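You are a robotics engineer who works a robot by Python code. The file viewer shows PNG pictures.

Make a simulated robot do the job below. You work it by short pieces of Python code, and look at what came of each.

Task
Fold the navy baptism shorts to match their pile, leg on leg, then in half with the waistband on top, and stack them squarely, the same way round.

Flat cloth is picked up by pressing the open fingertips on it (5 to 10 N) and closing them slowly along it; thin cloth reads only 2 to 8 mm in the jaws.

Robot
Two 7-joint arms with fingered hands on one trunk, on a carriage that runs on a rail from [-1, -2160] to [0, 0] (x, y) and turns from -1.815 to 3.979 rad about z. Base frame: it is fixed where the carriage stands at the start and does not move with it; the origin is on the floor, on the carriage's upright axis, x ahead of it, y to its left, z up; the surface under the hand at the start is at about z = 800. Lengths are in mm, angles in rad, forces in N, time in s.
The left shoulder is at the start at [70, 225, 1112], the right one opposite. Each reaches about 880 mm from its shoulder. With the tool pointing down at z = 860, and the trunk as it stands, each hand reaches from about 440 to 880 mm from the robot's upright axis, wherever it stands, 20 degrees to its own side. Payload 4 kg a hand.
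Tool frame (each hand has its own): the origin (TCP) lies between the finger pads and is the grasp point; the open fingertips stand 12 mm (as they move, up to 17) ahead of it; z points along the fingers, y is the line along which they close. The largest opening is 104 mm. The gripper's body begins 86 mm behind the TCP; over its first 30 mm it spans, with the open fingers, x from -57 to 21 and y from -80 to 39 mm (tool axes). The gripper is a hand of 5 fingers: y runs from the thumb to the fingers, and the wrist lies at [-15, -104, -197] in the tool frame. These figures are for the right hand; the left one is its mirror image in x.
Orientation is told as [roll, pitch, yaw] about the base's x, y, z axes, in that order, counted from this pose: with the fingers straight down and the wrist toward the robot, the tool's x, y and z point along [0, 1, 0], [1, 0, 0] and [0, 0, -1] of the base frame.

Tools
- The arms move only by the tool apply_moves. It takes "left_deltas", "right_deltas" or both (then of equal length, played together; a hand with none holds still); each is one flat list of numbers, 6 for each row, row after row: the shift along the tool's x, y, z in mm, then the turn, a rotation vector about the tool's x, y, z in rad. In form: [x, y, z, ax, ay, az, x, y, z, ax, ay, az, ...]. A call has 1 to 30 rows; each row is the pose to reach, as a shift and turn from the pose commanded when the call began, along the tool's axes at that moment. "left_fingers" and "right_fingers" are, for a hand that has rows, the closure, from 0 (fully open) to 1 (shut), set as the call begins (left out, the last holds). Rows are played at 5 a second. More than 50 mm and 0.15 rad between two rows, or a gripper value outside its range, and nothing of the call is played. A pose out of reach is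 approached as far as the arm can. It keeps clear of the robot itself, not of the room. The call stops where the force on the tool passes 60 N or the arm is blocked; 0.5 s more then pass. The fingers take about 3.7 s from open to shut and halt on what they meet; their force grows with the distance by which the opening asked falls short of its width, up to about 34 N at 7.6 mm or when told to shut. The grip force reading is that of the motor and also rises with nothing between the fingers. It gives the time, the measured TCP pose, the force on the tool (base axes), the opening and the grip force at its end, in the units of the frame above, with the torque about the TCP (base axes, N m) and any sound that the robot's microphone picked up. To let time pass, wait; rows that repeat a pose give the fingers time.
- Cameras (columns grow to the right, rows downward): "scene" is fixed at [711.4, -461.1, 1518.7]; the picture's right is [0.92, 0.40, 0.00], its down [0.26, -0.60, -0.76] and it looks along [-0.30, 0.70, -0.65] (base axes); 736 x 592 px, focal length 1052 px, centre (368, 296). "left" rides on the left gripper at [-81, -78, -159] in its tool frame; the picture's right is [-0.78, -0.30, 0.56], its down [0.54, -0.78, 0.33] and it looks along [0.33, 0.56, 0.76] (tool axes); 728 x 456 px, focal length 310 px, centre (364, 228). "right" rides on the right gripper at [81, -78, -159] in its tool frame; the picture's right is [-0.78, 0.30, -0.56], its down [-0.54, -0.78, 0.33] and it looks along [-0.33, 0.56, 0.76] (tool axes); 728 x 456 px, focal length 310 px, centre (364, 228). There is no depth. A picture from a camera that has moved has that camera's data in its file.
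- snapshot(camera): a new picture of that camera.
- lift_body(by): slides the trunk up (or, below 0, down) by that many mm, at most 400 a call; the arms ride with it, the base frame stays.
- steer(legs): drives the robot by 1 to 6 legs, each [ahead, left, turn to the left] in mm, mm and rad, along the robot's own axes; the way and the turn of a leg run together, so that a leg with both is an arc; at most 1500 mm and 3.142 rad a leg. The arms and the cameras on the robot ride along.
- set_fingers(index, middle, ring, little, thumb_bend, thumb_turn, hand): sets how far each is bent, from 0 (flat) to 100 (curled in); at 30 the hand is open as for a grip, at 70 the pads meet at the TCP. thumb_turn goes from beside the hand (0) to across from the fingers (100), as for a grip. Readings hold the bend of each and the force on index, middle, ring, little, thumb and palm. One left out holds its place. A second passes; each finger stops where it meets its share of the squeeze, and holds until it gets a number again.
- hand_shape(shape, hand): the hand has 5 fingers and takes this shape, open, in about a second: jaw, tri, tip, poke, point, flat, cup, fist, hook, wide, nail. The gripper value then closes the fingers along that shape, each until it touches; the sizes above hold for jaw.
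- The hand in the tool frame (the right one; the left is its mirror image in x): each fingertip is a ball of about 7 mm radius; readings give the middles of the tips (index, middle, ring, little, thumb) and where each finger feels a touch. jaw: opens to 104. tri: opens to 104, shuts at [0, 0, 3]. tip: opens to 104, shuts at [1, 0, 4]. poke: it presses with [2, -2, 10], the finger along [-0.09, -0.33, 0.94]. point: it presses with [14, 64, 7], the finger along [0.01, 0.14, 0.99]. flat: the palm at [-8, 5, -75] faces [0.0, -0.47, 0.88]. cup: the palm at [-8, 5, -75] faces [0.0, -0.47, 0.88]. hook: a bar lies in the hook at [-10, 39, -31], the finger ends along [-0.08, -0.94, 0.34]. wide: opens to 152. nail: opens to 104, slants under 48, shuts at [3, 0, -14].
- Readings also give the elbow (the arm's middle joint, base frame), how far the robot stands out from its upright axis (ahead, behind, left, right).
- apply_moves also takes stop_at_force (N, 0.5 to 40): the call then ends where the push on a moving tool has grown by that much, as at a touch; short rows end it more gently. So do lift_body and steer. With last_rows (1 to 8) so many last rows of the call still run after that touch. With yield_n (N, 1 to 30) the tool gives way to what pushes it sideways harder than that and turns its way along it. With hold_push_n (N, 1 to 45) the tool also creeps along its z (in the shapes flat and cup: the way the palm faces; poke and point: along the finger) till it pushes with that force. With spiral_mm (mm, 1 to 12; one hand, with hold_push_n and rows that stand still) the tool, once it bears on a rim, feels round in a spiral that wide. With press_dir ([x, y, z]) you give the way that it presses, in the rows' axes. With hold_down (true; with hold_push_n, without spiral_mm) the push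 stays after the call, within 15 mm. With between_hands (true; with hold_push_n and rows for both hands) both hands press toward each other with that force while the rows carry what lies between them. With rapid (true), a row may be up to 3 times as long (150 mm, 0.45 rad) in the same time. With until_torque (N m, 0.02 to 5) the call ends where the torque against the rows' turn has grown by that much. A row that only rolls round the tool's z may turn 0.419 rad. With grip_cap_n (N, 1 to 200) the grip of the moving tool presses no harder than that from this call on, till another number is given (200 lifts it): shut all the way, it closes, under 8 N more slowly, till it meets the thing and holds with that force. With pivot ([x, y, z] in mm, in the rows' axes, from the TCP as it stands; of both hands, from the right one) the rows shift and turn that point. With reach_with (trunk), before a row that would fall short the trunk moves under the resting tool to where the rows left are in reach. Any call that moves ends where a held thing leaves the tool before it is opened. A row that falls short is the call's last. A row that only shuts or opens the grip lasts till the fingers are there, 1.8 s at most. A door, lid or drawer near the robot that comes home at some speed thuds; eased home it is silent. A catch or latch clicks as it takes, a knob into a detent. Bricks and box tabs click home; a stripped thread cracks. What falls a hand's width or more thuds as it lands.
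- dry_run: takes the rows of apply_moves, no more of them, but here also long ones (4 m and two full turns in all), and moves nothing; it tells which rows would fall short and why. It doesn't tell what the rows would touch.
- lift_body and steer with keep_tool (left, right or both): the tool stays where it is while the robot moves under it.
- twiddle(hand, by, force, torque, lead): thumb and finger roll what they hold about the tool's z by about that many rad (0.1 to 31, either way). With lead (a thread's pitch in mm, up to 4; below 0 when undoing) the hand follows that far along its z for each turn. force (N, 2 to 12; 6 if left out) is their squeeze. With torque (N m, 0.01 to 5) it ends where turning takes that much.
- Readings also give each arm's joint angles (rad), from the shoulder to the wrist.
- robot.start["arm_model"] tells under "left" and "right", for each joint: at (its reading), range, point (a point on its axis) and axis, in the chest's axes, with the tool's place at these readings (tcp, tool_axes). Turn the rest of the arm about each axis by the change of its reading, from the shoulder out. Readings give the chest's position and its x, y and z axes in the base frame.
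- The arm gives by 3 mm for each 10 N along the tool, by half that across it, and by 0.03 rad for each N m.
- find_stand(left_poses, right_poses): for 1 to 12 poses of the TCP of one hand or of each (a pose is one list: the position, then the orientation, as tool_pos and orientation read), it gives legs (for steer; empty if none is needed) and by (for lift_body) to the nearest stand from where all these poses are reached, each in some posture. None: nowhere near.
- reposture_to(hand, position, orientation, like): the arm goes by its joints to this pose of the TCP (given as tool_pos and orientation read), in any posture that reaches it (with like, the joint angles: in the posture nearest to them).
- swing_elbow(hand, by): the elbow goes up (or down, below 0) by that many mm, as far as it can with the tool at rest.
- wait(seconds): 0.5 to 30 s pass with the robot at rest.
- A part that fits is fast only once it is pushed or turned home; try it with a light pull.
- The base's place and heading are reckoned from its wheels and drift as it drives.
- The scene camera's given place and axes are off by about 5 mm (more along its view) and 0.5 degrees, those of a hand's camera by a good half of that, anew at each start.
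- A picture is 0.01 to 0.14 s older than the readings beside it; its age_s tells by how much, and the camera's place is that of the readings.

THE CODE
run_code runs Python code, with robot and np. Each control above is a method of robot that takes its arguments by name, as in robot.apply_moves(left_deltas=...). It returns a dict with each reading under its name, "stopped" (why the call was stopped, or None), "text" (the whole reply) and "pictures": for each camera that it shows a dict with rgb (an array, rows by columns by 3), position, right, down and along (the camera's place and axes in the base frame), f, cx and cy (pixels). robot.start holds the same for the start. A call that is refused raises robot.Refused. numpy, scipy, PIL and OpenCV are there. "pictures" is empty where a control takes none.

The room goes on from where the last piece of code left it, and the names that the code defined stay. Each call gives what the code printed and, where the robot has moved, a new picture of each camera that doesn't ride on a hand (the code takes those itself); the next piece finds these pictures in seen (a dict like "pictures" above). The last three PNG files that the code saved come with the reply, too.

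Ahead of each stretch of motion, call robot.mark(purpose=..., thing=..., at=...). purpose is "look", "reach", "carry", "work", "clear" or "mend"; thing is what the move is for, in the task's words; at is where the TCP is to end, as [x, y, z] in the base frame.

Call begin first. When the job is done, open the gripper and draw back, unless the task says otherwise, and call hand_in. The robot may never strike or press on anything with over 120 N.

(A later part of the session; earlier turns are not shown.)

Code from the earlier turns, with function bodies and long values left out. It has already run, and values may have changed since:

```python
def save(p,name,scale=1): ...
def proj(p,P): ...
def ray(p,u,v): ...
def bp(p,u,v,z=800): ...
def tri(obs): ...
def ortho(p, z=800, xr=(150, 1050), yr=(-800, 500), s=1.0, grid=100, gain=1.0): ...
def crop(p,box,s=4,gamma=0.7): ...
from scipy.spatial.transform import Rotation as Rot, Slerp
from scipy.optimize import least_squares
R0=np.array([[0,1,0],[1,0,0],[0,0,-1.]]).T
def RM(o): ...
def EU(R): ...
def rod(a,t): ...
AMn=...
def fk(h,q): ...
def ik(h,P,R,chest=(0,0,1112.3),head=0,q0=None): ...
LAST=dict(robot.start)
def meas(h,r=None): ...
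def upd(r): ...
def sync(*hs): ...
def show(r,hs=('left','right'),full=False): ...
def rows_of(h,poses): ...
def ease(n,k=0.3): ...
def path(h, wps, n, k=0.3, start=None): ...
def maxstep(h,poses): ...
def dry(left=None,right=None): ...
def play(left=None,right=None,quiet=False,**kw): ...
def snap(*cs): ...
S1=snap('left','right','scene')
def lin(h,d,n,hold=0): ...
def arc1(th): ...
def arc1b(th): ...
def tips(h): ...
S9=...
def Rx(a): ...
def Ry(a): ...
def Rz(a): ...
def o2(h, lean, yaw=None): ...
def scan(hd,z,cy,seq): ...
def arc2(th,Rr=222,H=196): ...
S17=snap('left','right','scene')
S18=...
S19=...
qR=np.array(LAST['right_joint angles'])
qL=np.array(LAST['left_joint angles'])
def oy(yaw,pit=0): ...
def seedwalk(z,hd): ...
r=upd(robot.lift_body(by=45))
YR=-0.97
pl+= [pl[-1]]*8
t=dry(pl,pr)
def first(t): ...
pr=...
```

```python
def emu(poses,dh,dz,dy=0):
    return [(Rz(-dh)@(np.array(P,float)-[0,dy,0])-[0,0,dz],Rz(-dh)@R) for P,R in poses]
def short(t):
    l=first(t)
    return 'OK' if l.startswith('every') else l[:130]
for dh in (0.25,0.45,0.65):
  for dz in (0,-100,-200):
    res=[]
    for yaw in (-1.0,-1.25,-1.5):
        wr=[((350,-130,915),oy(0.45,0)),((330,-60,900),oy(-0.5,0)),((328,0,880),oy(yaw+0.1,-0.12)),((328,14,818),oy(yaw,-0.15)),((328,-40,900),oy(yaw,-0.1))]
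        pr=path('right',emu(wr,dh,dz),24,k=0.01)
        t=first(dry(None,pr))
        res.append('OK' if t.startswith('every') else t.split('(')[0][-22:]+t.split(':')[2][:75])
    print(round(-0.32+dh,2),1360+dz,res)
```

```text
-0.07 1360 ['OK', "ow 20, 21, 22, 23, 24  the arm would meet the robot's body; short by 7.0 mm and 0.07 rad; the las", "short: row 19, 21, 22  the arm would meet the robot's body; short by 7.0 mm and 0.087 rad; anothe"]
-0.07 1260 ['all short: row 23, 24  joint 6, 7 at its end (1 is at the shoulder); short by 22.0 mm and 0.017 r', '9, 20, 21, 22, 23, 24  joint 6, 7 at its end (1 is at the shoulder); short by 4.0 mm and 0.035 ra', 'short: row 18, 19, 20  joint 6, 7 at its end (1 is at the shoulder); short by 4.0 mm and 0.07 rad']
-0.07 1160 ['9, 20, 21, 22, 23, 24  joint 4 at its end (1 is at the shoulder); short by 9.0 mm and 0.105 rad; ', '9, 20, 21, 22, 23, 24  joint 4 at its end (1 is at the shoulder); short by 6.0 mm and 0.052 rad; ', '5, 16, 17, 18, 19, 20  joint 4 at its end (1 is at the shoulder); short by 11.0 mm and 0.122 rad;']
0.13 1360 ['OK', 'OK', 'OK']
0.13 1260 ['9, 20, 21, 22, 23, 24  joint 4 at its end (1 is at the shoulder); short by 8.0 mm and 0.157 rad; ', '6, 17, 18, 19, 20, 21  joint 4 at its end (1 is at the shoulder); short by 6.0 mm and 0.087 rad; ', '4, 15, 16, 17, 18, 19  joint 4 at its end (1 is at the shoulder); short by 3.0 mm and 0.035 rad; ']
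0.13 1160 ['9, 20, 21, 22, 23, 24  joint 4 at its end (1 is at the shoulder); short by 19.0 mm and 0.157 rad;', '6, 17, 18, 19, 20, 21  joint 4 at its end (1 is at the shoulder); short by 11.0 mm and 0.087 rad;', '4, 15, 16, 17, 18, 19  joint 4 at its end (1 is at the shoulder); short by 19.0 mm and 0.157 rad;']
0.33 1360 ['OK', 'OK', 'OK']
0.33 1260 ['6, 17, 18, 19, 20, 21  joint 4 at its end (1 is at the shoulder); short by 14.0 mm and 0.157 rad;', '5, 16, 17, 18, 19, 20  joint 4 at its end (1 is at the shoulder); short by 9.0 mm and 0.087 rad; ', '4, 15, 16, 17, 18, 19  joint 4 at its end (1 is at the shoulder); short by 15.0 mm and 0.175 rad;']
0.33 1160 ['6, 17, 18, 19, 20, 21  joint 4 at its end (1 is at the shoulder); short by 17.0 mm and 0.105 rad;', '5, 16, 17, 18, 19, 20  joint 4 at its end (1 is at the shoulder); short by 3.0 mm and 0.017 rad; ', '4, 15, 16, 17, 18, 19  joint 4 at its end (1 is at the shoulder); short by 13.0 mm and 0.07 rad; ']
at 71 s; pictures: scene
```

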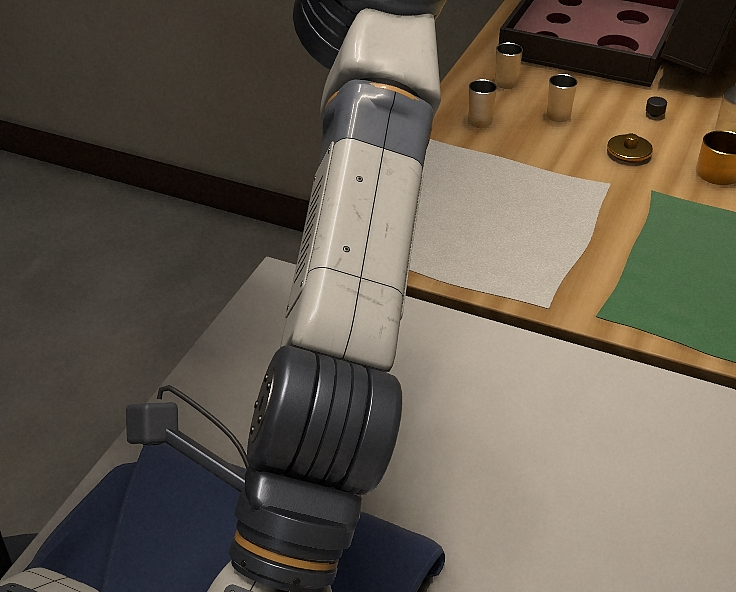

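```python
def pair(c,psi,z,pit,half=101,yl=-1.571,yr=-1.45):
    u=np.array([np.cos(psi),np.sin(psi),0]); c=np.array([c[0],c[1],z],float)
    return (c+half*u,oy(yl+psi,pit)),(c-half*u,oy(yr+psi,pit))
def test(wl,wr,dh,dz,dy=0,n=26):
    pl=path('left',emu(wl,dh,dz,dy),n,k=0.01); pr=path('right',emu(wr,dh,dz,dy),n,k=0.01)
    t=dry(pl,pr)
    return [l[:170] for l in t.split('\n') if 'fingertips' not in l]
pre_l=[((530,-60,915),oy(-1.571,-0.13)),((530,14,872),oy(-1.571,-0.15))]
pre_r=[((350,-130,915),oy(0.45,0)),((330,-60,900),oy(-0.5,0)),((328,0,880),oy(-1.35,-0.12))]
for lift in ([((429,14),0,818,-0.15),((432,-60),0.15,930,-0.1),((450,-90),0.5,1010,-0.05),((500,-110),1.0,1085,0)],
             [((429,14),0,818,-0.15),((432,-70),0.1,930,-0.1),((440,-100),0.4,1000,-0.05)]):
    ps=[pair(*a) for a in lift]
    print(test(pre_l+[p[0] for p in ps],pre_r+[p[1] for p in ps],0.45,0,0,30))
lay=[((500,-420),1.0,1085,0),((612,-422),1.487,1070,0),((492,-412),1.487,950,-0.3),((377,-402),1.487,840,-0.3),((310,-396),1.487,860,-0.3)]
ps=[pair(*a) for a in lay]
for dh,dz,dy in [(0.45,0,-310),(0.45,80,-310),(0.32,0,-310),(0.45,0,-380)]:
    print(dh,dz,dy,test([p[0] for p in ps],[((400,-260+dy,1000),oy(0.8,0))]+[p[1] for p in ps],dh,dz,dy,30))
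```

```text
['every row is in reach']
['right hand would fall short: row 30 (row 30: joint 4 at its end (1 is at the shoulder); short by 12.0 mm and 1.745 rad; the last pose is in reach with the trunk moved by ']
0.45 0 -310 ['right hand would fall short: row 13, 14, 15, 16 (row 13: joint 4 at its end (1 is at the shoulder); short by 3.0 mm and 0.017 rad; another posture of the arm reaches the ']
0.45 80 -310 ['every row is in reach']
0.32 0 -310 ['every row is in reach']
0.45 0 -380 ['right hand would fall short: row 13, 14, 15, 16, 17 (row 13: joint 4 at its end (1 is at the shoulder); short by 22.0 mm and 0.122 rad; another posture of the arm reaches']
at 71 s; pictures: scene
```

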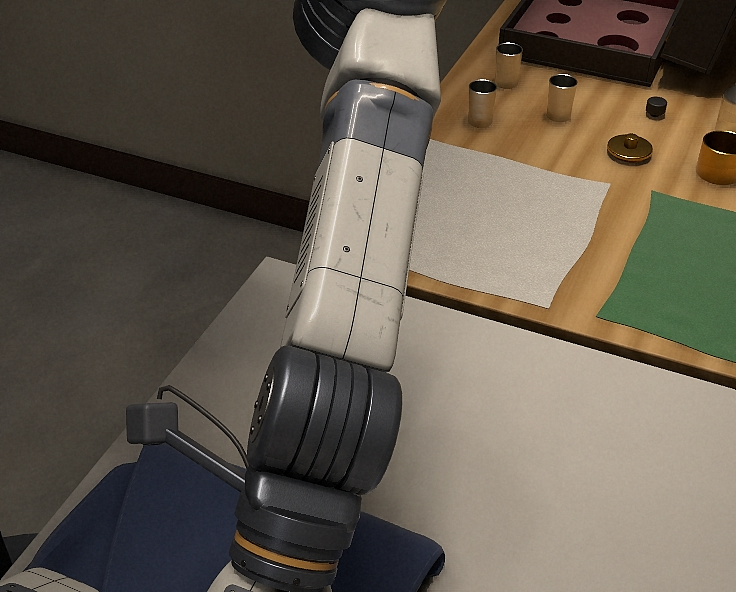

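```python
robot.mark(purpose='reach',thing='fold edge of the folded navy shorts',at=[328,14,872])
r=upd(robot.steer(legs=[[0,0,0.45]],keep_tool='right')); show(r); sync()
pl=path('left',[((530,14,875),oy(-1.571,-0.15))],8); pl+=[pl[-1]]*16
pr=path('right',[((352,-140,912),oy(0.35,0)),((331,-50,902),oy(-0.7,-0.05)),((328,14,875),oy(-1.45,-0.15))],24,k=0.1)
t=dry(pl,pr); print(t,maxstep('right',pr),maxstep('left',pl))
if t.startswith('every row') and maxstep('right',pr)[1]<0.15:
    r=play(pl,pr,quiet=True); show(r)
    S20=snap('left','right','scene')
    save(S20['right'],'s20_right.png',2); save(S20['left'],'s20_left.png',2)
    ortho(S20['left'],z=812,xr=(220,620),yr=(-300,150),s=3,grid=50,gain=1.5).save('c2.png')
```

```text
stopped: None | clock 75.0 | chest [-0.2, -0.3, 1360.4] [-0.8, 2.4, 0.134]
  left [574.3, 9.6, 913.0] [0.0, -0.12, -1.119] F [-0.4, 0.1, -0.3] open 46.6 grip 0.0 ff [0.0, 0.0, 0.2, 0.0, 0.1, 0.1]
     q [1.101, 0.284, -1.639, 1.199, 1.573, -0.511, -0.51] elbow [323.0, 346.0, 1209.0]
  right [402.0, -249.4, 911.5] [-0.002, 0.122, 1.571] F [-0.1, 0.1, -0.1] open 48.5 grip 0.1 ff [0.0, 0.1, 0.0, 0.0, 0.0, 0.0]
     q [0.908, 1.299, -1.585, 1.908, 1.677, -0.688, -1.068] elbow [227.0, -522.0, 1292.0]
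right hand would fall short: row 21, 22, 23, 24 (row 21: the arm would meet the robot's body; short by 6.0 mm and 0.07 rad; another posture of the arm reaches the last pose; with reach_with the robot looks for a place from which the rows are in reach)
left fingertips at the last pose, as now bent (base frame): [[524.0, -17.0, 876.0], [541.0, -17.0, 876.0], [557.0, -16.0, 880.0], [573.0, -17.0, 892.0], [530.0, 44.0, 867.0]]
right fingertips at the last pose, as now bent (base frame): [[338.0, -16.0, 875.0], [321.0, -18.0, 875.0], [305.0, -20.0, 879.0], [290.0, -22.0, 892.0], [325.0, 45.0, 867.0]] (np.float64(13.987671438575793), 0.13625403785332293) (np.float64(9.341008800379871), 0.0722913357762381)
at 75 s; pictures: scene
```

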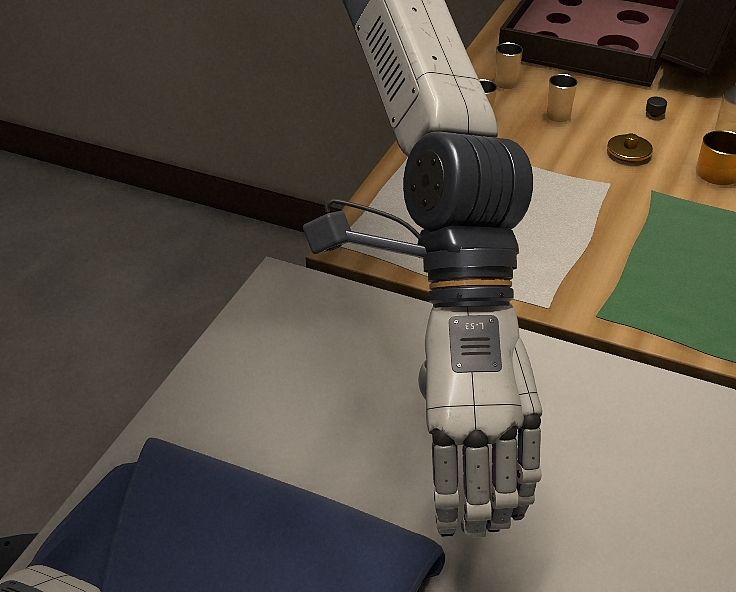

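```python
S20=snap('left','right','scene')
save(S20['left'],'s20_left.png',2)
ortho(S20['left'],z=812,xr=(220,620),yr=(-300,150),s=3,grid=50,gain=1.5).save('c2.png')
def tst(w,n=26):
    pr=path('right',w,n,k=0.1); l=first(dry(None,pr)); return ('OK' if l.startswith('every') else l[28:190]),round(maxstep('right',pr)[1],3)
for yaw in (-1.15,-1.3,-1.45):
    print(yaw,'A',tst([((352,-140,912),oy(0.35,0)),((331,-50,902),oy(-0.7,-0.05)),((328,14,875),oy(yaw,-0.15))]))
    print(yaw,'A818',tst([((352,-140,912),oy(0.35,0)),((331,-50,902),oy(-0.7,-0.05)),((328,14,860),oy(yaw,-0.15)),((328,14,818),oy(yaw,-0.15))]))
    print(yaw,'B',tst([((350,-60,900),oy(0.35,0)),((331,10,880),oy(-0.6,-0.1)),((328,14,850),oy(yaw,-0.15)),((328,14,818),oy(yaw,-0.15))]))
    print(yaw,'C',tst([((380,-170,900),oy(0.2,0)),((360,-90,880),oy(-0.9,-0.1)),((328,14,850),oy(yaw,-0.15)),((328,14,818),oy(yaw,-0.15))]))
```

```text
-1.15 A (" row 25, 26 (row 25: the arm would meet the robot's body; short by 10.0 mm and 0.052 rad; the last pose is in reach with the trunk moved by -150.0 mm; with reach_", 0.114)
-1.15 A818 (" row 24, 25, 26 (row 24: the arm would meet the robot's body; short by 18.0 mm and 0.105 rad; another posture of the arm reaches the last pose; with reach_with th", 0.119)
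-1.15 B (" row 24, 25 (row 24: the arm would meet the robot's body; short by 6.0 mm and 0.07 rad; another posture of the arm reaches the last pose; with reach_with the robo", 0.118)
-1.15 C (" row 24, 25, 26 (row 24: the arm would meet the robot's body; short by 11.0 mm and 0.035 rad; another posture of the arm reaches the last pose; with reach_with th", 0.123)
-1.3 A (" row 24, 25, 26 (row 24: the arm would meet the robot's body; short by 12.0 mm and 0.105 rad; the last pose is in reach with the trunk moved by -50.0 mm; with rea", 0.12)
-1.3 A818 (" row 23, 24, 25, 26 (row 23: the arm would meet the robot's body; short by 17.0 mm and 0.122 rad; the last pose is in reach with the trunk moved by 50.0 mm; with ", 0.125)
-1.3 B (" row 23, 24, 25, 26 (row 23: the arm would meet the robot's body; short by 6.0 mm and 0.105 rad; the last pose is in reach with the trunk moved by 50.0 mm; with r", 0.124)
-1.3 C (" row 24, 25, 26 (row 24: the arm would meet the robot's body; short by 31.0 mm and 0.122 rad; the last pose is in reach with the trunk moved by 50.0 mm; with reac", 0.124)
-1.45 A (" row 23, 24, 25, 26 (row 23: the arm would meet the robot's body; short by 10.0 mm and 0.105 rad; another posture of the arm reaches the last pose; with reach_wit", 0.126)
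-1.45 A818 (" row 22, 23, 24, 25, 26 (row 22: the arm would meet the robot's body; short by 13.0 mm and 0.122 rad; the last pose is in reach with the trunk moved by 50.0 mm; w", 0.132)
-1.45 B (" row 22, 23, 24, 25, 26 (row 22: the arm would meet the robot's body; short by 4.0 mm and 0.122 rad; the last pose is in reach with the trunk moved by 50.0 mm; wi", 0.13)
-1.45 C (" row 23, 24, 25, 26 (row 23: the arm would meet the robot's body; short by 24.0 mm and 0.105 rad; the last pose is in reach with the trunk moved by 50.0 mm; with ", 0.13)
at 75 s; pictures: scene, s20_left.png, c2.png
```

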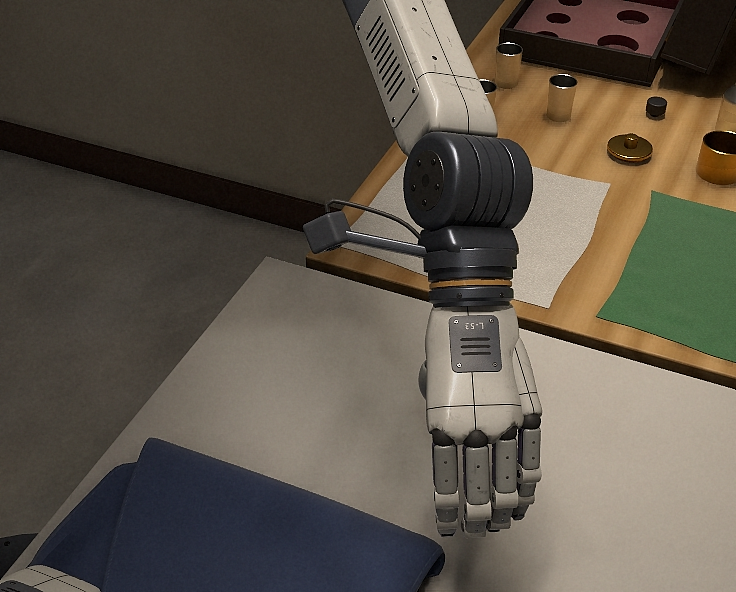

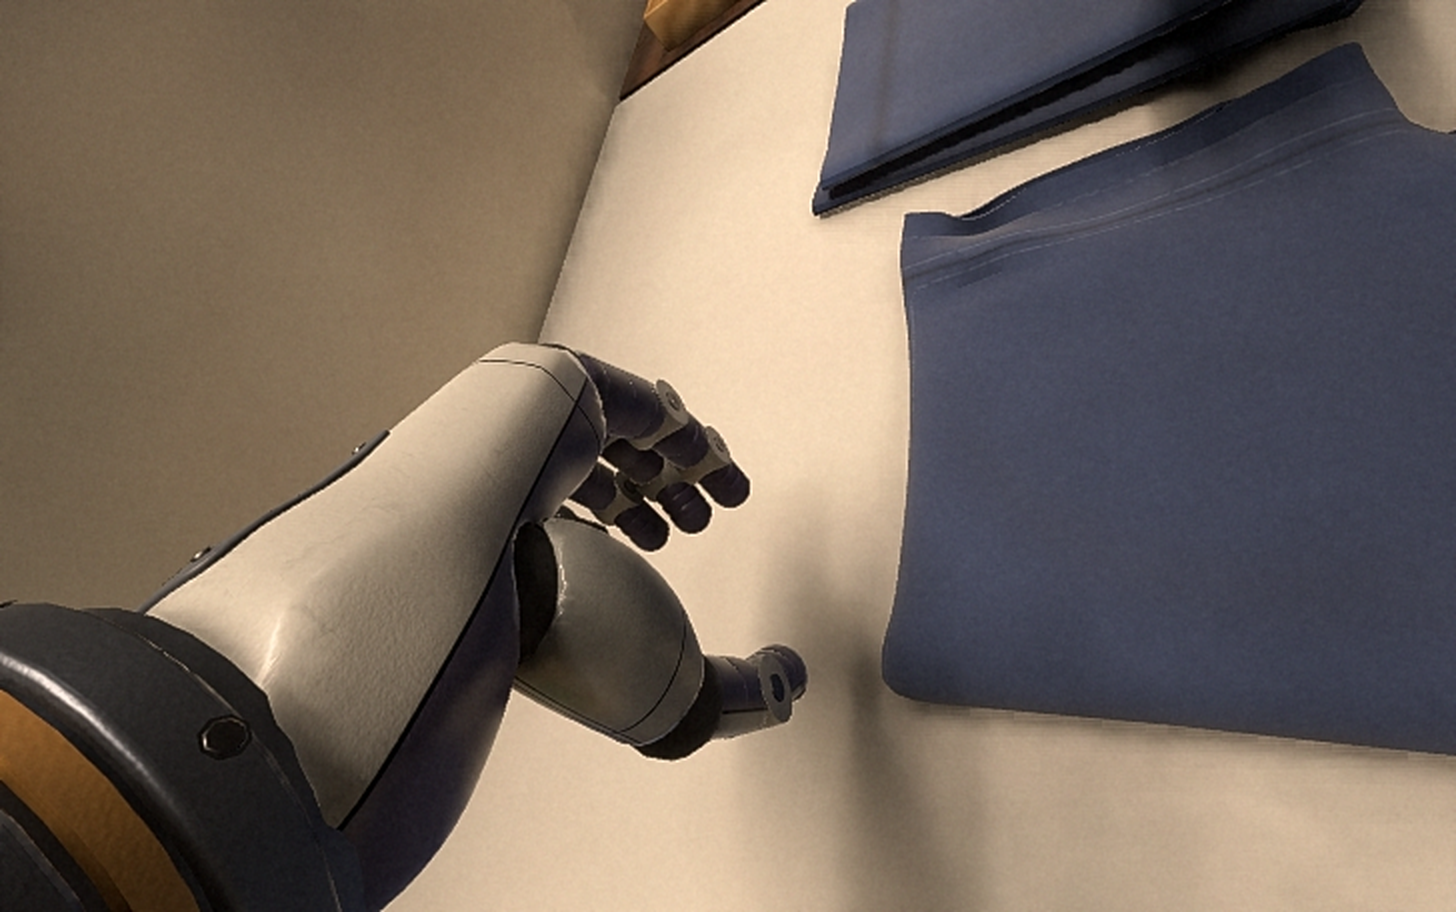

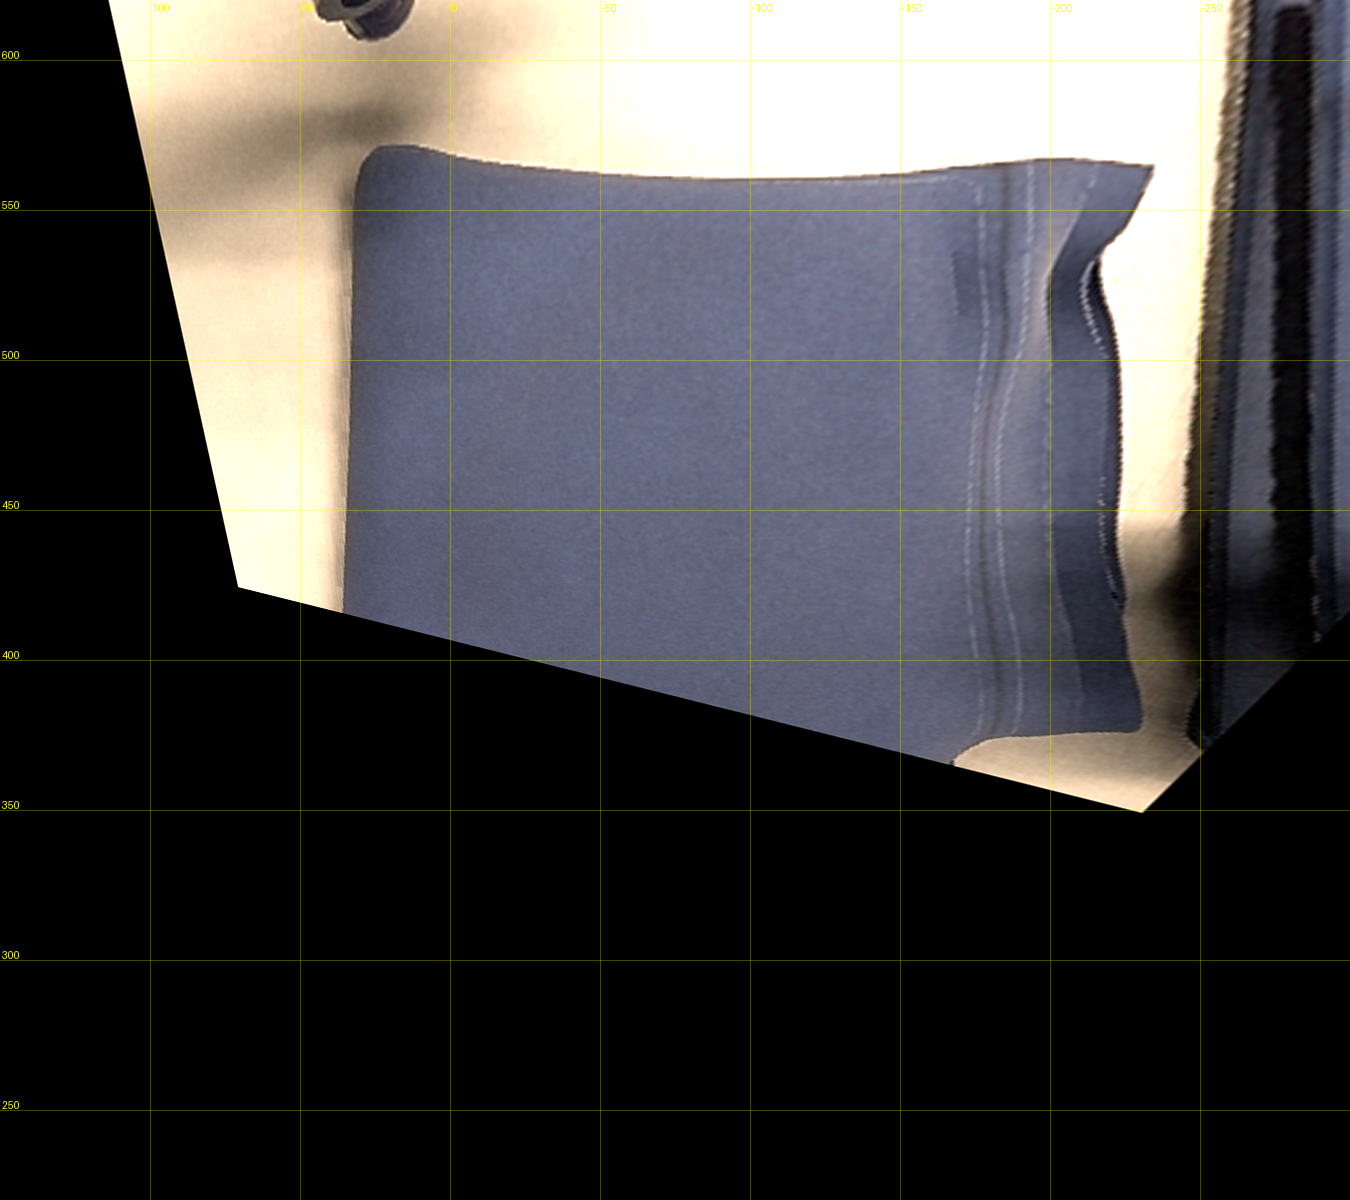

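```python
def tst2(w,dh,dz,n=28,k=0.1):
    pr=path('right',emu(w,dh,dz),n,k=k); l=first(dry(None,pr)); return ('OK' if l.startswith('every') else l[28:130])
for dh,dz in [(0,40),(0,80),(0.12,0),(0.12,40),(0.25,0),(0.25,40)]:
    for yaw in (-1.1,-1.4):
        w=[((352,-140,912+dz),oy(0.35,0)),((331,-50,902),oy(-0.6,-0.05)),((328,14,860),oy(yaw,-0.15)),((328,14,818),oy(yaw,-0.15))]
        print(dh,dz,yaw,tst2(w,dh,dz))
for yaw in (-0.8,-0.9,-1.0):
    w=[((352,-140,912),oy(0.35,0)),((331,-50,902),oy(-0.5,-0.05)),((328,14,860),oy(yaw,-0.15)),((328,14,818),oy(yaw,-0.15))]
    print(yaw,tst2(w,0,0))
qR=np.array(LAST['right_joint angles'])
q=qR
for P,R in path('right',[((352,-140,912),oy(0.35,0)),((331,-50,902),oy(-0.6,-0.05)),((328,14,860),oy(-1.4,-0.15)),((328,14,818),oy(-1.4,-0.15))],14):
    q,e,el=ik('right',P,R,(0,0,1360),0.134,q); print(np.round(P),round(e,1),np.round(q,2),np.round(el))
```

```text
0 40 -1.1 OK
0 40 -1.4  row 25, 26, 27, 28 (row 25: the arm would meet the robot's body; short by 13.0 mm and 0.14 rad; anoth
0 80 -1.1 OK
0 80 -1.4  row 26, 27, 28 (row 26: the arm would meet the robot's body; short by 14.0 mm and 0.122 rad; another 
0.12 0 -1.1 OK
0.12 0 -1.4  row 24, 25, 26, 27, 28 (row 24: the arm would meet the robot's body; short by 9.0 mm and 0.087 rad; t
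0.12 40 -1.1 OK
0.12 40 -1.4  row 25, 26, 27, 28 (row 25: the arm would meet the robot's body; short by 9.0 mm and 0.105 rad; the l
0.25 0 -1.1 OK
0.25 0 -1.4  row 24, 25, 26 (row 24: the arm would meet the robot's body; short by 7.0 mm and 0.07 rad; another po
0.25 40 -1.1 OK
0.25 40 -1.4  row 25 (row 25: the arm would meet the robot's body; short by 6.0 mm and 0.07 rad; another posture of
-0.8 OK
-0.9 OK
-1.0 OK
[ 398. -243.  912.] 0.0 [ 0.9   1.31 -1.59  1.95  1.61 -0.63 -0.95] [ 224. -524. 1294.]
[ 391. -230.  912.] 0.0 [ 0.86  1.33 -1.6   2.01  1.42 -0.54 -0.65] [ 219. -526. 1294.]
[ 381. -212.  912.] 0.0 [ 0.73  1.33 -1.51  2.11  1.   -0.48 -0.1 ] [ 210. -527. 1286.]
[ 370. -187.  912.] 0.0 [ 0.49  1.29 -1.33  2.21  0.46 -0.6   0.56] [ 199. -525. 1263.]
[ 359. -161.  912.] 0.0 [ 0.32  1.19 -1.23  2.29  0.12 -0.85  1.01] [ 192. -513. 1226.]
[ 351. -135.  912.] 0.0 [ 0.22  1.03 -1.18  2.33 -0.07 -1.16  1.26] [ 185. -486. 1175.]
[ 342. -108.  911.] 0.0 [ 0.16  0.81 -1.17  2.32 -0.22 -1.49  1.42] [ 176. -438. 1116.]
[336. -80. 907.] 0.0 [ 0.12  0.58 -1.16  2.24 -0.35 -1.76  1.54] [ 164. -377. 1068.]
[331. -54. 903.] 0.0 [ 0.1   0.37 -1.14  2.11 -0.46 -1.97  1.67] [ 153. -313. 1039.]
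[330. -26. 896.] 0.0 [-0.1   0.04 -0.91  1.93 -0.81 -1.97  1.6 ] [  78. -215. 1020.]
[328.   1. 884.] 0.0 [-0.15 -0.21 -0.77  1.71 -1.02 -1.97  1.73] [  53. -134. 1032.]
[328.  13. 868.] 0.0 [-0.15 -0.36 -0.65  1.54 -1.11 -1.97  1.89] [  53.  -88. 1047.]
[328.  14. 845.] 1.8 [-0.11 -0.36 -0.63  1.44 -1.06 -1.97  2.02] [  64.  -86. 1046.]
[328.  14. 818.] 0.0 [-0.09 -0.36 -0.6   1.34 -1.02 -1.92  2.09] [  70.  -86. 1046.]
at 75 s; pictures: scene
```

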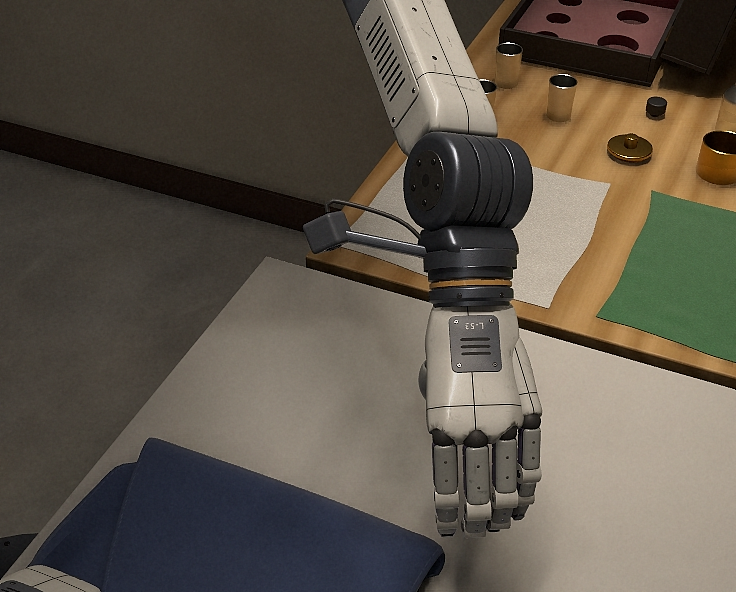

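```python
rng=np.random.default_rng(0)
m=AMn['right']
def sweep(P,R,z=1360,hd=0.134):
    sols=[]
    for j3 in np.arange(-2.5,0.6,0.3):
        C=Rz(hd); Pc=C.T@(np.array(P)-[0,0,z]); Rc=C.T@R
        def f(x):
            q=np.r_[x[:2],j3,x[2:]]; p,r_,_=fk('right',q)
            return np.r_[p-Pc,200*Rot.from_matrix(r_@Rc.T).as_rotvec()]
        s=least_squares(f,[0.5,0.1,1.6,-0.3,-1.9,1.8],max_nfev=80)
        q=np.r_[s.x[:2],j3,s.x[2:]]; el=C@fk('right',q)[2][3]+[0,0,z]
        mm=np.minimum(q-m['rng'][:,0],m['rng'][:,1]-q)
        print('   ',np.round(q,2),np.round(el),'err %.1f margin %.2f'%(np.linalg.norm(s.fun),mm.min()))
for yaw in (-1.0,-1.4):
    print(yaw); sweep((328,14,818),oy(yaw,-0.15))
```

```text
-1.0
    [ 1.2  -0.31 -2.5   1.49  1.25 -1.58  3.24] [ 374.  -61. 1229.] err 0.0 margin -0.24
    [ 0.98 -0.1  -2.2   1.49  0.9  -1.86  3.09] [ 364. -128. 1164.] err 0.0 margin -0.09
    [ 0.75  0.03 -1.9   1.49  0.52 -2.04  2.86] [ 323. -173. 1106.] err 0.0 margin -0.03
    [ 0.5   0.07 -1.6   1.49  0.1  -2.12  2.57] [ 262. -196. 1061.] err 0.0 margin -0.12
    [ 0.25  0.04 -1.3   1.49 -0.33 -2.09  2.27] [ 189. -196. 1032.] err 0.0 margin -0.09
    [ 0.01 -0.07 -1.    1.49 -0.73 -1.95  2.  ] [ 109. -172. 1022.] err 0.0 margin 0.06
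    [-0.21 -0.26 -0.7   1.49 -1.1  -1.71  1.81] [  34. -122. 1039.] err 0.0 margin 0.14
    [-0.39 -0.53 -0.4   1.49 -1.45 -1.38  1.71] [ -16.  -48. 1086.] err 0.0 margin -0.13
    [-0.49 -0.84 -0.1   1.49 -1.81 -1.05  1.73] [ -22.   27. 1151.] err 0.0 margin -0.44
    [-0.47 -1.08  0.2   1.49 -2.16 -0.81  1.86] [   4.   75. 1206.] err 0.0 margin -0.68
    [-0.34 -1.23  0.5   1.49 -2.44 -0.69  2.02] [  34.   98. 1239.] err 0.0 margin -0.83
-1.4
    [ 1.23 -0.34 -2.5   1.34  1.58 -1.5   3.36] [ 374.  -52. 1238.] err 0.0 margin -0.35
    [ 1.04 -0.15 -2.2   1.34  1.24 -1.77  3.31] [ 369. -109. 1181.] err 0.0 margin -0.31
    [ 0.83 -0.04 -1.9   1.34  0.89 -2.    3.18] [ 337. -148. 1125.] err 0.0 margin -0.18
    [ 0.6  -0.   -1.6   1.34  0.49 -2.15  2.97] [ 287. -168. 1079.] err 0.0 margin -0.14
    [ 0.38 -0.03 -1.3   1.34  0.04 -2.21  2.69] [ 224. -167. 1046.] err 0.0 margin -0.21
    [ 0.16 -0.13 -1.    1.34 -0.45 -2.16  2.39] [ 155. -146. 1031.] err 0.0 margin -0.15
    [-0.04 -0.29 -0.7   1.34 -0.89 -1.99  2.14] [  89. -103. 1038.] err 0.0 margin 0.01
    [-0.19 -0.52 -0.4   1.34 -1.28 -1.74  2.01] [  40.  -43. 1071.] err 0.0 margin -0.12
    [-0.27 -0.78 -0.1   1.34 -1.62 -1.47  1.97] [  23.   18. 1122.] err 0.0 margin -0.37
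    [-0.25 -0.99  0.2   1.34 -1.91 -1.24  2.02] [  34.   62. 1171.] err 0.0 margin -0.59
    [-0.14 -1.14  0.5   1.34 -2.13 -1.1   2.1 ] [  54.   87. 1207.] err 0.0 margin -0.73
at 75 s; pictures: none, as the robot has not moved
```

```python
YR=-0.95
def pairp(c,psi,z,pit,half=98):
    u=np.array([np.cos(psi),np.sin(psi),0]); c=np.array([c[0],c[1],z],float)
    A=rod(u,pit)@Rz(psi)
    return (c+half*u,A@oy(-1.571,-0.15)),(c-half*u,A@oy(YR,-0.15))
lift=[((432,0),0,818,0),((438,-60),0.25,900,0.05),((500,-110),1.0,1005,0.15)]
ps=[pairp(*a) for a in lift]
wl=[((532,14,872),oy(-1.571,-0.15))]+[p[0] for p in ps]
wr=[((352,-140,912),oy(0.35,0)),((331,-50,902),oy(-0.5,-0.05)),((326,18,860),oy(YR,-0.15)),((326,18,818),oy(YR,-0.15))]+[p[1] for p in ps]
print(tst2(wr,0,0,30,0.01))
pl=path('left',[((532,12,868),oy(-1.571,-0.15))],8); pl+=[pl[-1]]*13
pr=path('right',[((352,-140,912),oy(0.4,0)),((331,-50,900),oy(-0.45,-0.06)),((326,18,866),oy(YR,-0.15))],21,k=0.12)
t=dry(pl,pr); print(t,maxstep('right',pr),maxstep('left',pl))
if t.startswith('every row') and maxstep('right',pr)[1]<0.15:
    r=play(pl,pr,quiet=True); show(r)
    S21=snap('left','right','scene')
    save(S21['right'],'s21_right.png',2); save(S21['left'],'s21_left.png',2)
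    ortho(S21['right'],z=812,xr=(220,620),yr=(-300,150),s=3,grid=50,gain=1.8).save('c2.png')
```

```text
OK
every row is in reach
left fingertips at the last pose, as now bent (base frame): [[526.0, -19.0, 869.0], [543.0, -19.0, 869.0], [559.0, -18.0, 873.0], [575.0, -19.0, 885.0], [532.0, 42.0, 860.0]]
right fingertips at the last pose, as now bent (base frame): [[349.0, -4.0, 866.0], [335.0, -14.0, 866.0], [322.0, -22.0, 870.0], [310.0, -31.0, 883.0], [308.0, 44.0, 858.0]] (np.float64(20.72929582127512), 0.13225592679304385) (np.float64(9.86379716735201), 0.0722913357762381)
stopped: None | clock 79.7 | chest [-0.2, -0.2, 1360.0] [-0.8, 2.4, 0.134]
  left [531.8, 11.9, 867.8] [0.0, -0.152, -1.572] F [-0.1, 0.0, -0.1] open 46.6 grip 0.1 ff [0.0, 0.0, 0.0, 0.0, 0.1, 0.1]
     q [0.941, 0.211, -1.438, 0.972, 1.883, -0.852, -1.339] elbow [305.0, 319.0, 1164.0]
  right [325.8, 18.2, 865.4] [0.0, -0.155, -0.948] F [-0.1, -0.1, 0.2] open 48.5 grip 0.0 ff [0.0, 0.0, 0.1, 0.0, 0.0, 0.0]
     q [-0.028, -0.084, -0.988, 1.646, -0.845, -2.007, 1.827] elbow [95.0, -169.0, 1022.0]
  >> left joints allow a turn about the tool's z of: [0.698, -0.349]
  >> right joints allow a turn about the tool's z of: [0.0, -6.283]
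at 80 s; pictures: scene, s21_right.png, s21_left.png, c2.png
```

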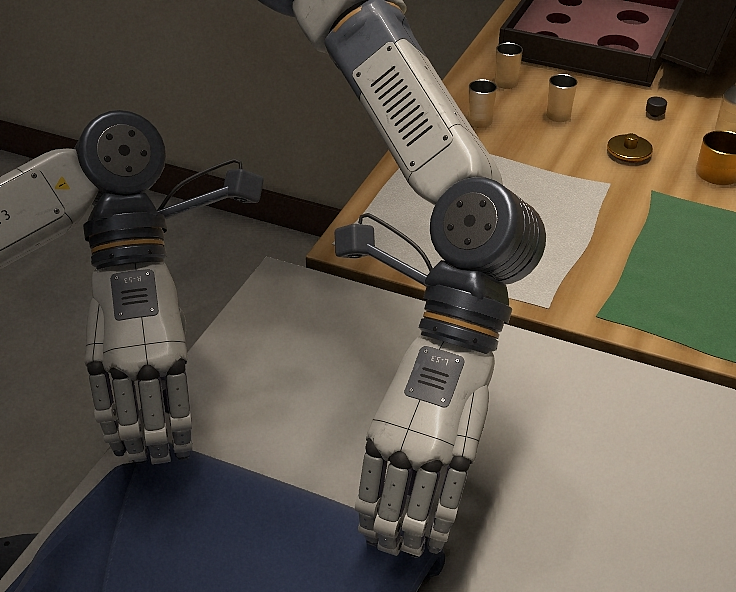

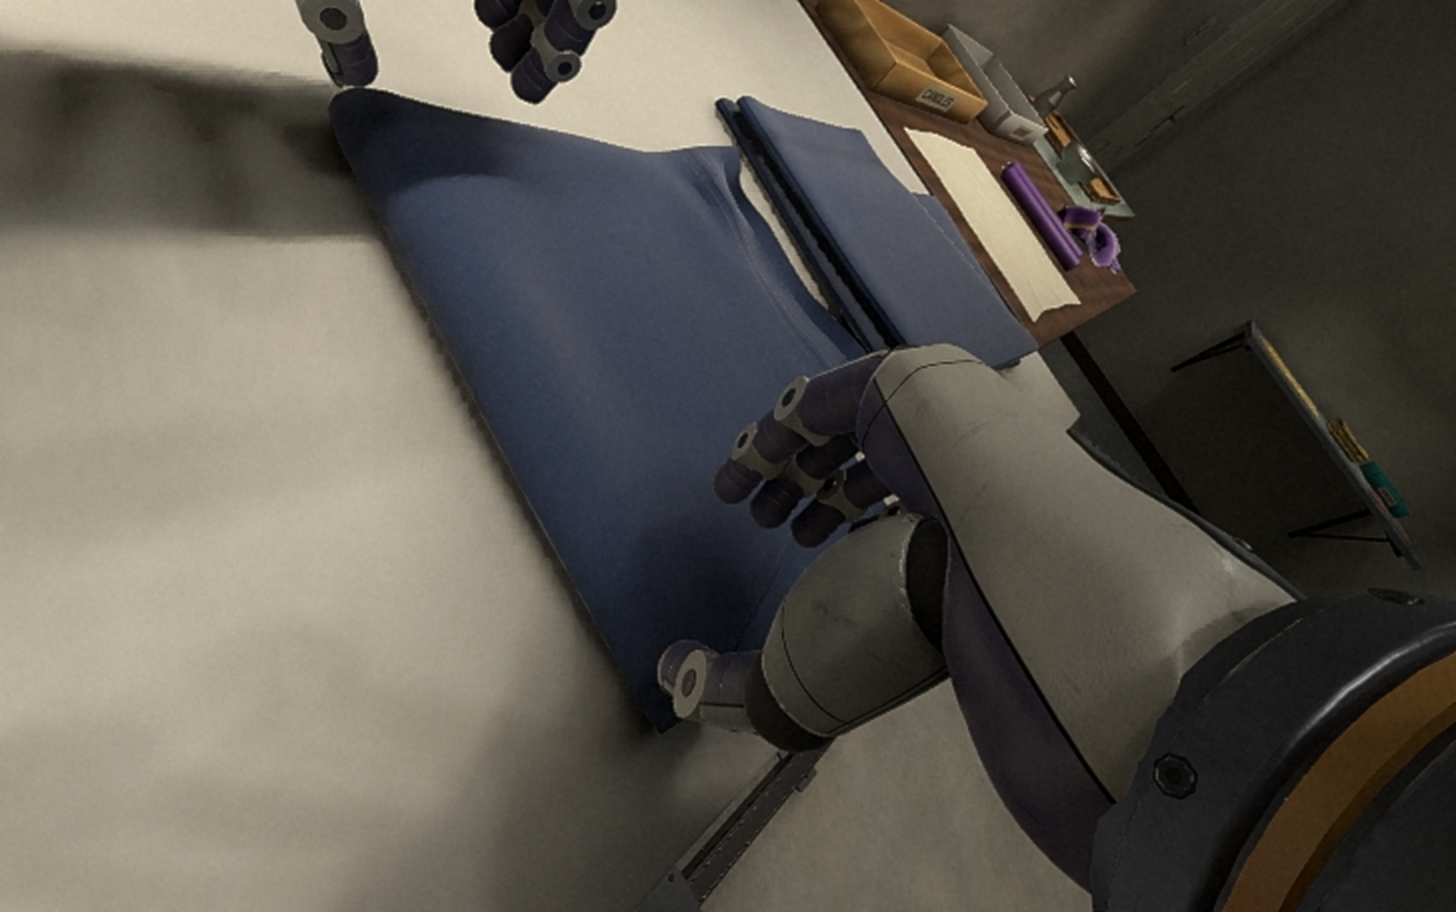

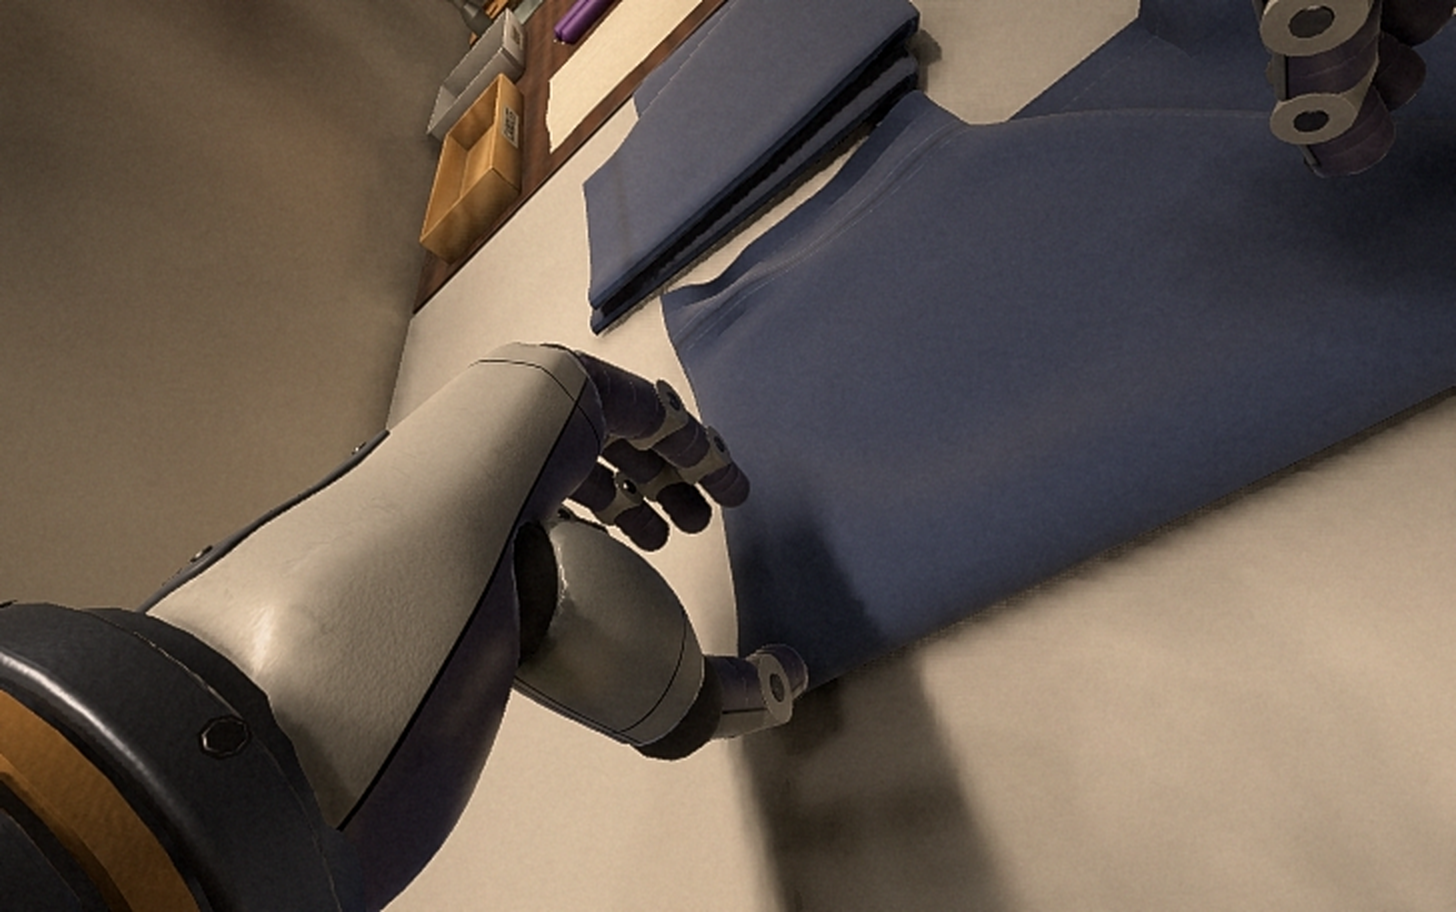

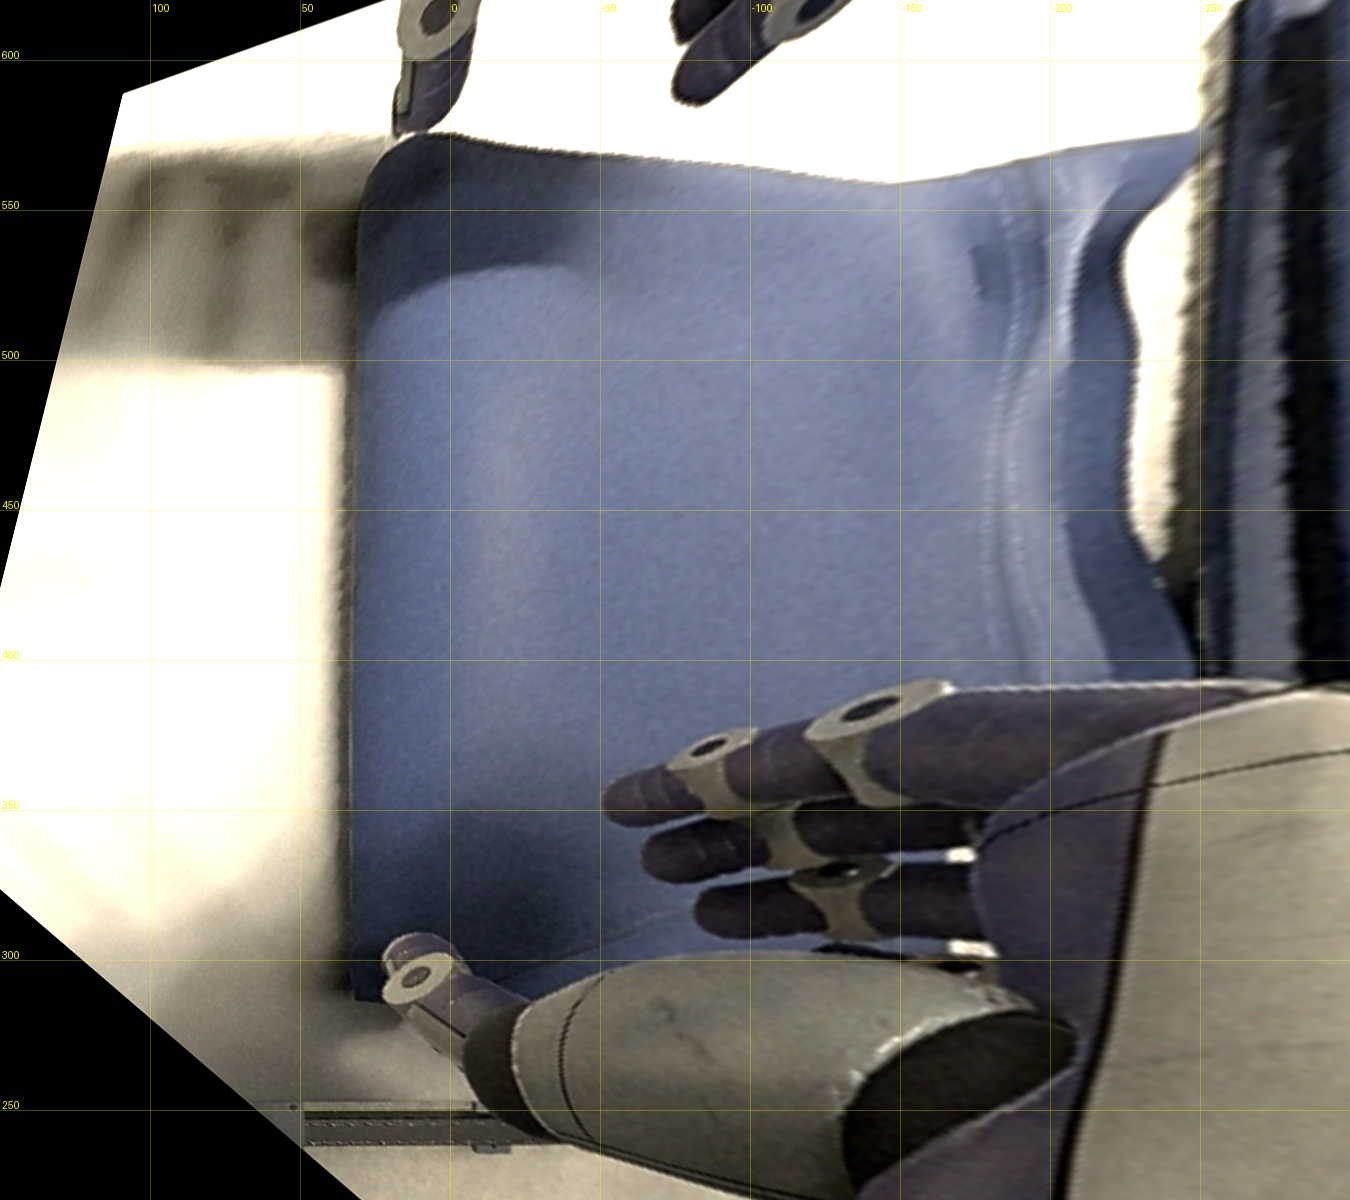

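```python
def T(name,obs):
    X,e=tri([(p,u/2,v/2) for p,u,v in obs]); print(name,np.round(X,1),[list(x) for x in e]); return X
T('top near-left',[(S19['right'],523,571),(S18['right'],470,732),(S21['left'],915,10)])
T('top near-left',[(S19['right'],523,571),(S18['right'],470,732),(S1['right'],0,630)])
T('low near-left',[(S19['right'],578,550),(S18['right'],520,710),(S1['right'],9,593)])
T('low near-left',[(S19['right'],578,550),(S21['left'],912,55),(S1['right'],9,593)])
T('top far-left',[(S20['left'],822,185),(S21['left'],590,298),(S21['right'],743,97),(S1['right'],388,287),(S9['right'],1051,163)])
T('low far-left',[(S20['left'],815,212),(S21['left'],595,332),(S21['right'],718,100),(S9['right'],1030,169)])
T('top waist-right',[(S21['left'],583,184),(S18['left'],501,245),(S21['right'],857,130),(S17['left'],249,70),(S1['right'],601,448)])
T('top near-right',[(S21['right'],1037,350),(S1['right'],503,871)])
T('top hem',[(S19['left'],651,210),(S18['left'],568,90),(S1['right'],660,592),(S21['right'],932,195)])
crop(S21['left'],(270,0,500,180),6,0.5).save('c1.png')
crop(S21['right'],(330,30,560,210),6,0.5).save('c2.png')
```

```text
top near-left [ 355.  -266.5  833.7] [[np.float64(6.9), np.float64(-7.1)], [np.float64(-12.1), np.float64(10.8)], [np.float64(-0.8), np.float64(1.0)]]
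top near-left [ 359.  -263.8  810.7] [[np.float64(5.2), np.float64(-4.4)], [np.float64(-11.5), np.float64(6.6)], [np.float64(1.5), np.float64(-2.1)]]
low near-left [ 373.5 -250.2  799.8] [[np.float64(-0.2), np.float64(0.6)], [np.float64(-3.7), np.float64(1.9)], [np.float64(-1.5), np.float64(-2.2)]]
low near-left [ 369.1 -256.5  820.1] [[np.float64(-0.7), np.float64(2.3)], [np.float64(-1.8), np.float64(1.6)], [np.float64(-5.3), np.float64(1.5)]]
top far-left [ 618.9 -282.9  823.4] [[np.float64(-1.3), np.float64(-2.4)], [np.float64(-0.5), np.float64(2.8)], [np.float64(-1.2), np.float64(-1.2)], [np.float64(-3.4), np.float64(1.8)], [np.float64(2.0), np.float64(2.0)]]
low far-left [ 631.6 -279.4  805.8] [[np.float64(0.1), np.float64(-0.8)], [np.float64(0.1), np.float64(-0.4)], [np.float64(-1.0), np.float64(-0.0)], [np.float64(-0.0), np.float64(0.0)]]
top waist-right [ 609.7 -470.6  822.4] [[np.float64(0.8), np.float64(0.3)], [np.float64(-0.6), np.float64(1.1)], [np.float64(1.4), np.float64(1.4)], [np.float64(-1.2), np.float64(1.5)], [np.float64(0.4), np.float64(-0.8)]]
top near-right [ 336.1 -534.8  826.7] [[np.float64(0.4), np.float64(0.5)], [np.float64(0.5), np.float64(-1.2)]]
top hem [ 534.5 -563.7  819.8] [[np.float64(1.7), np.float64(-0.0)], [np.float64(-1.8), np.float64(1.4)], [np.float64(1.0), np.float64(-2.8)], [np.float64(1.5), np.float64(2.0)]]
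at 80 s; pictures: c1.png, c2.png
```

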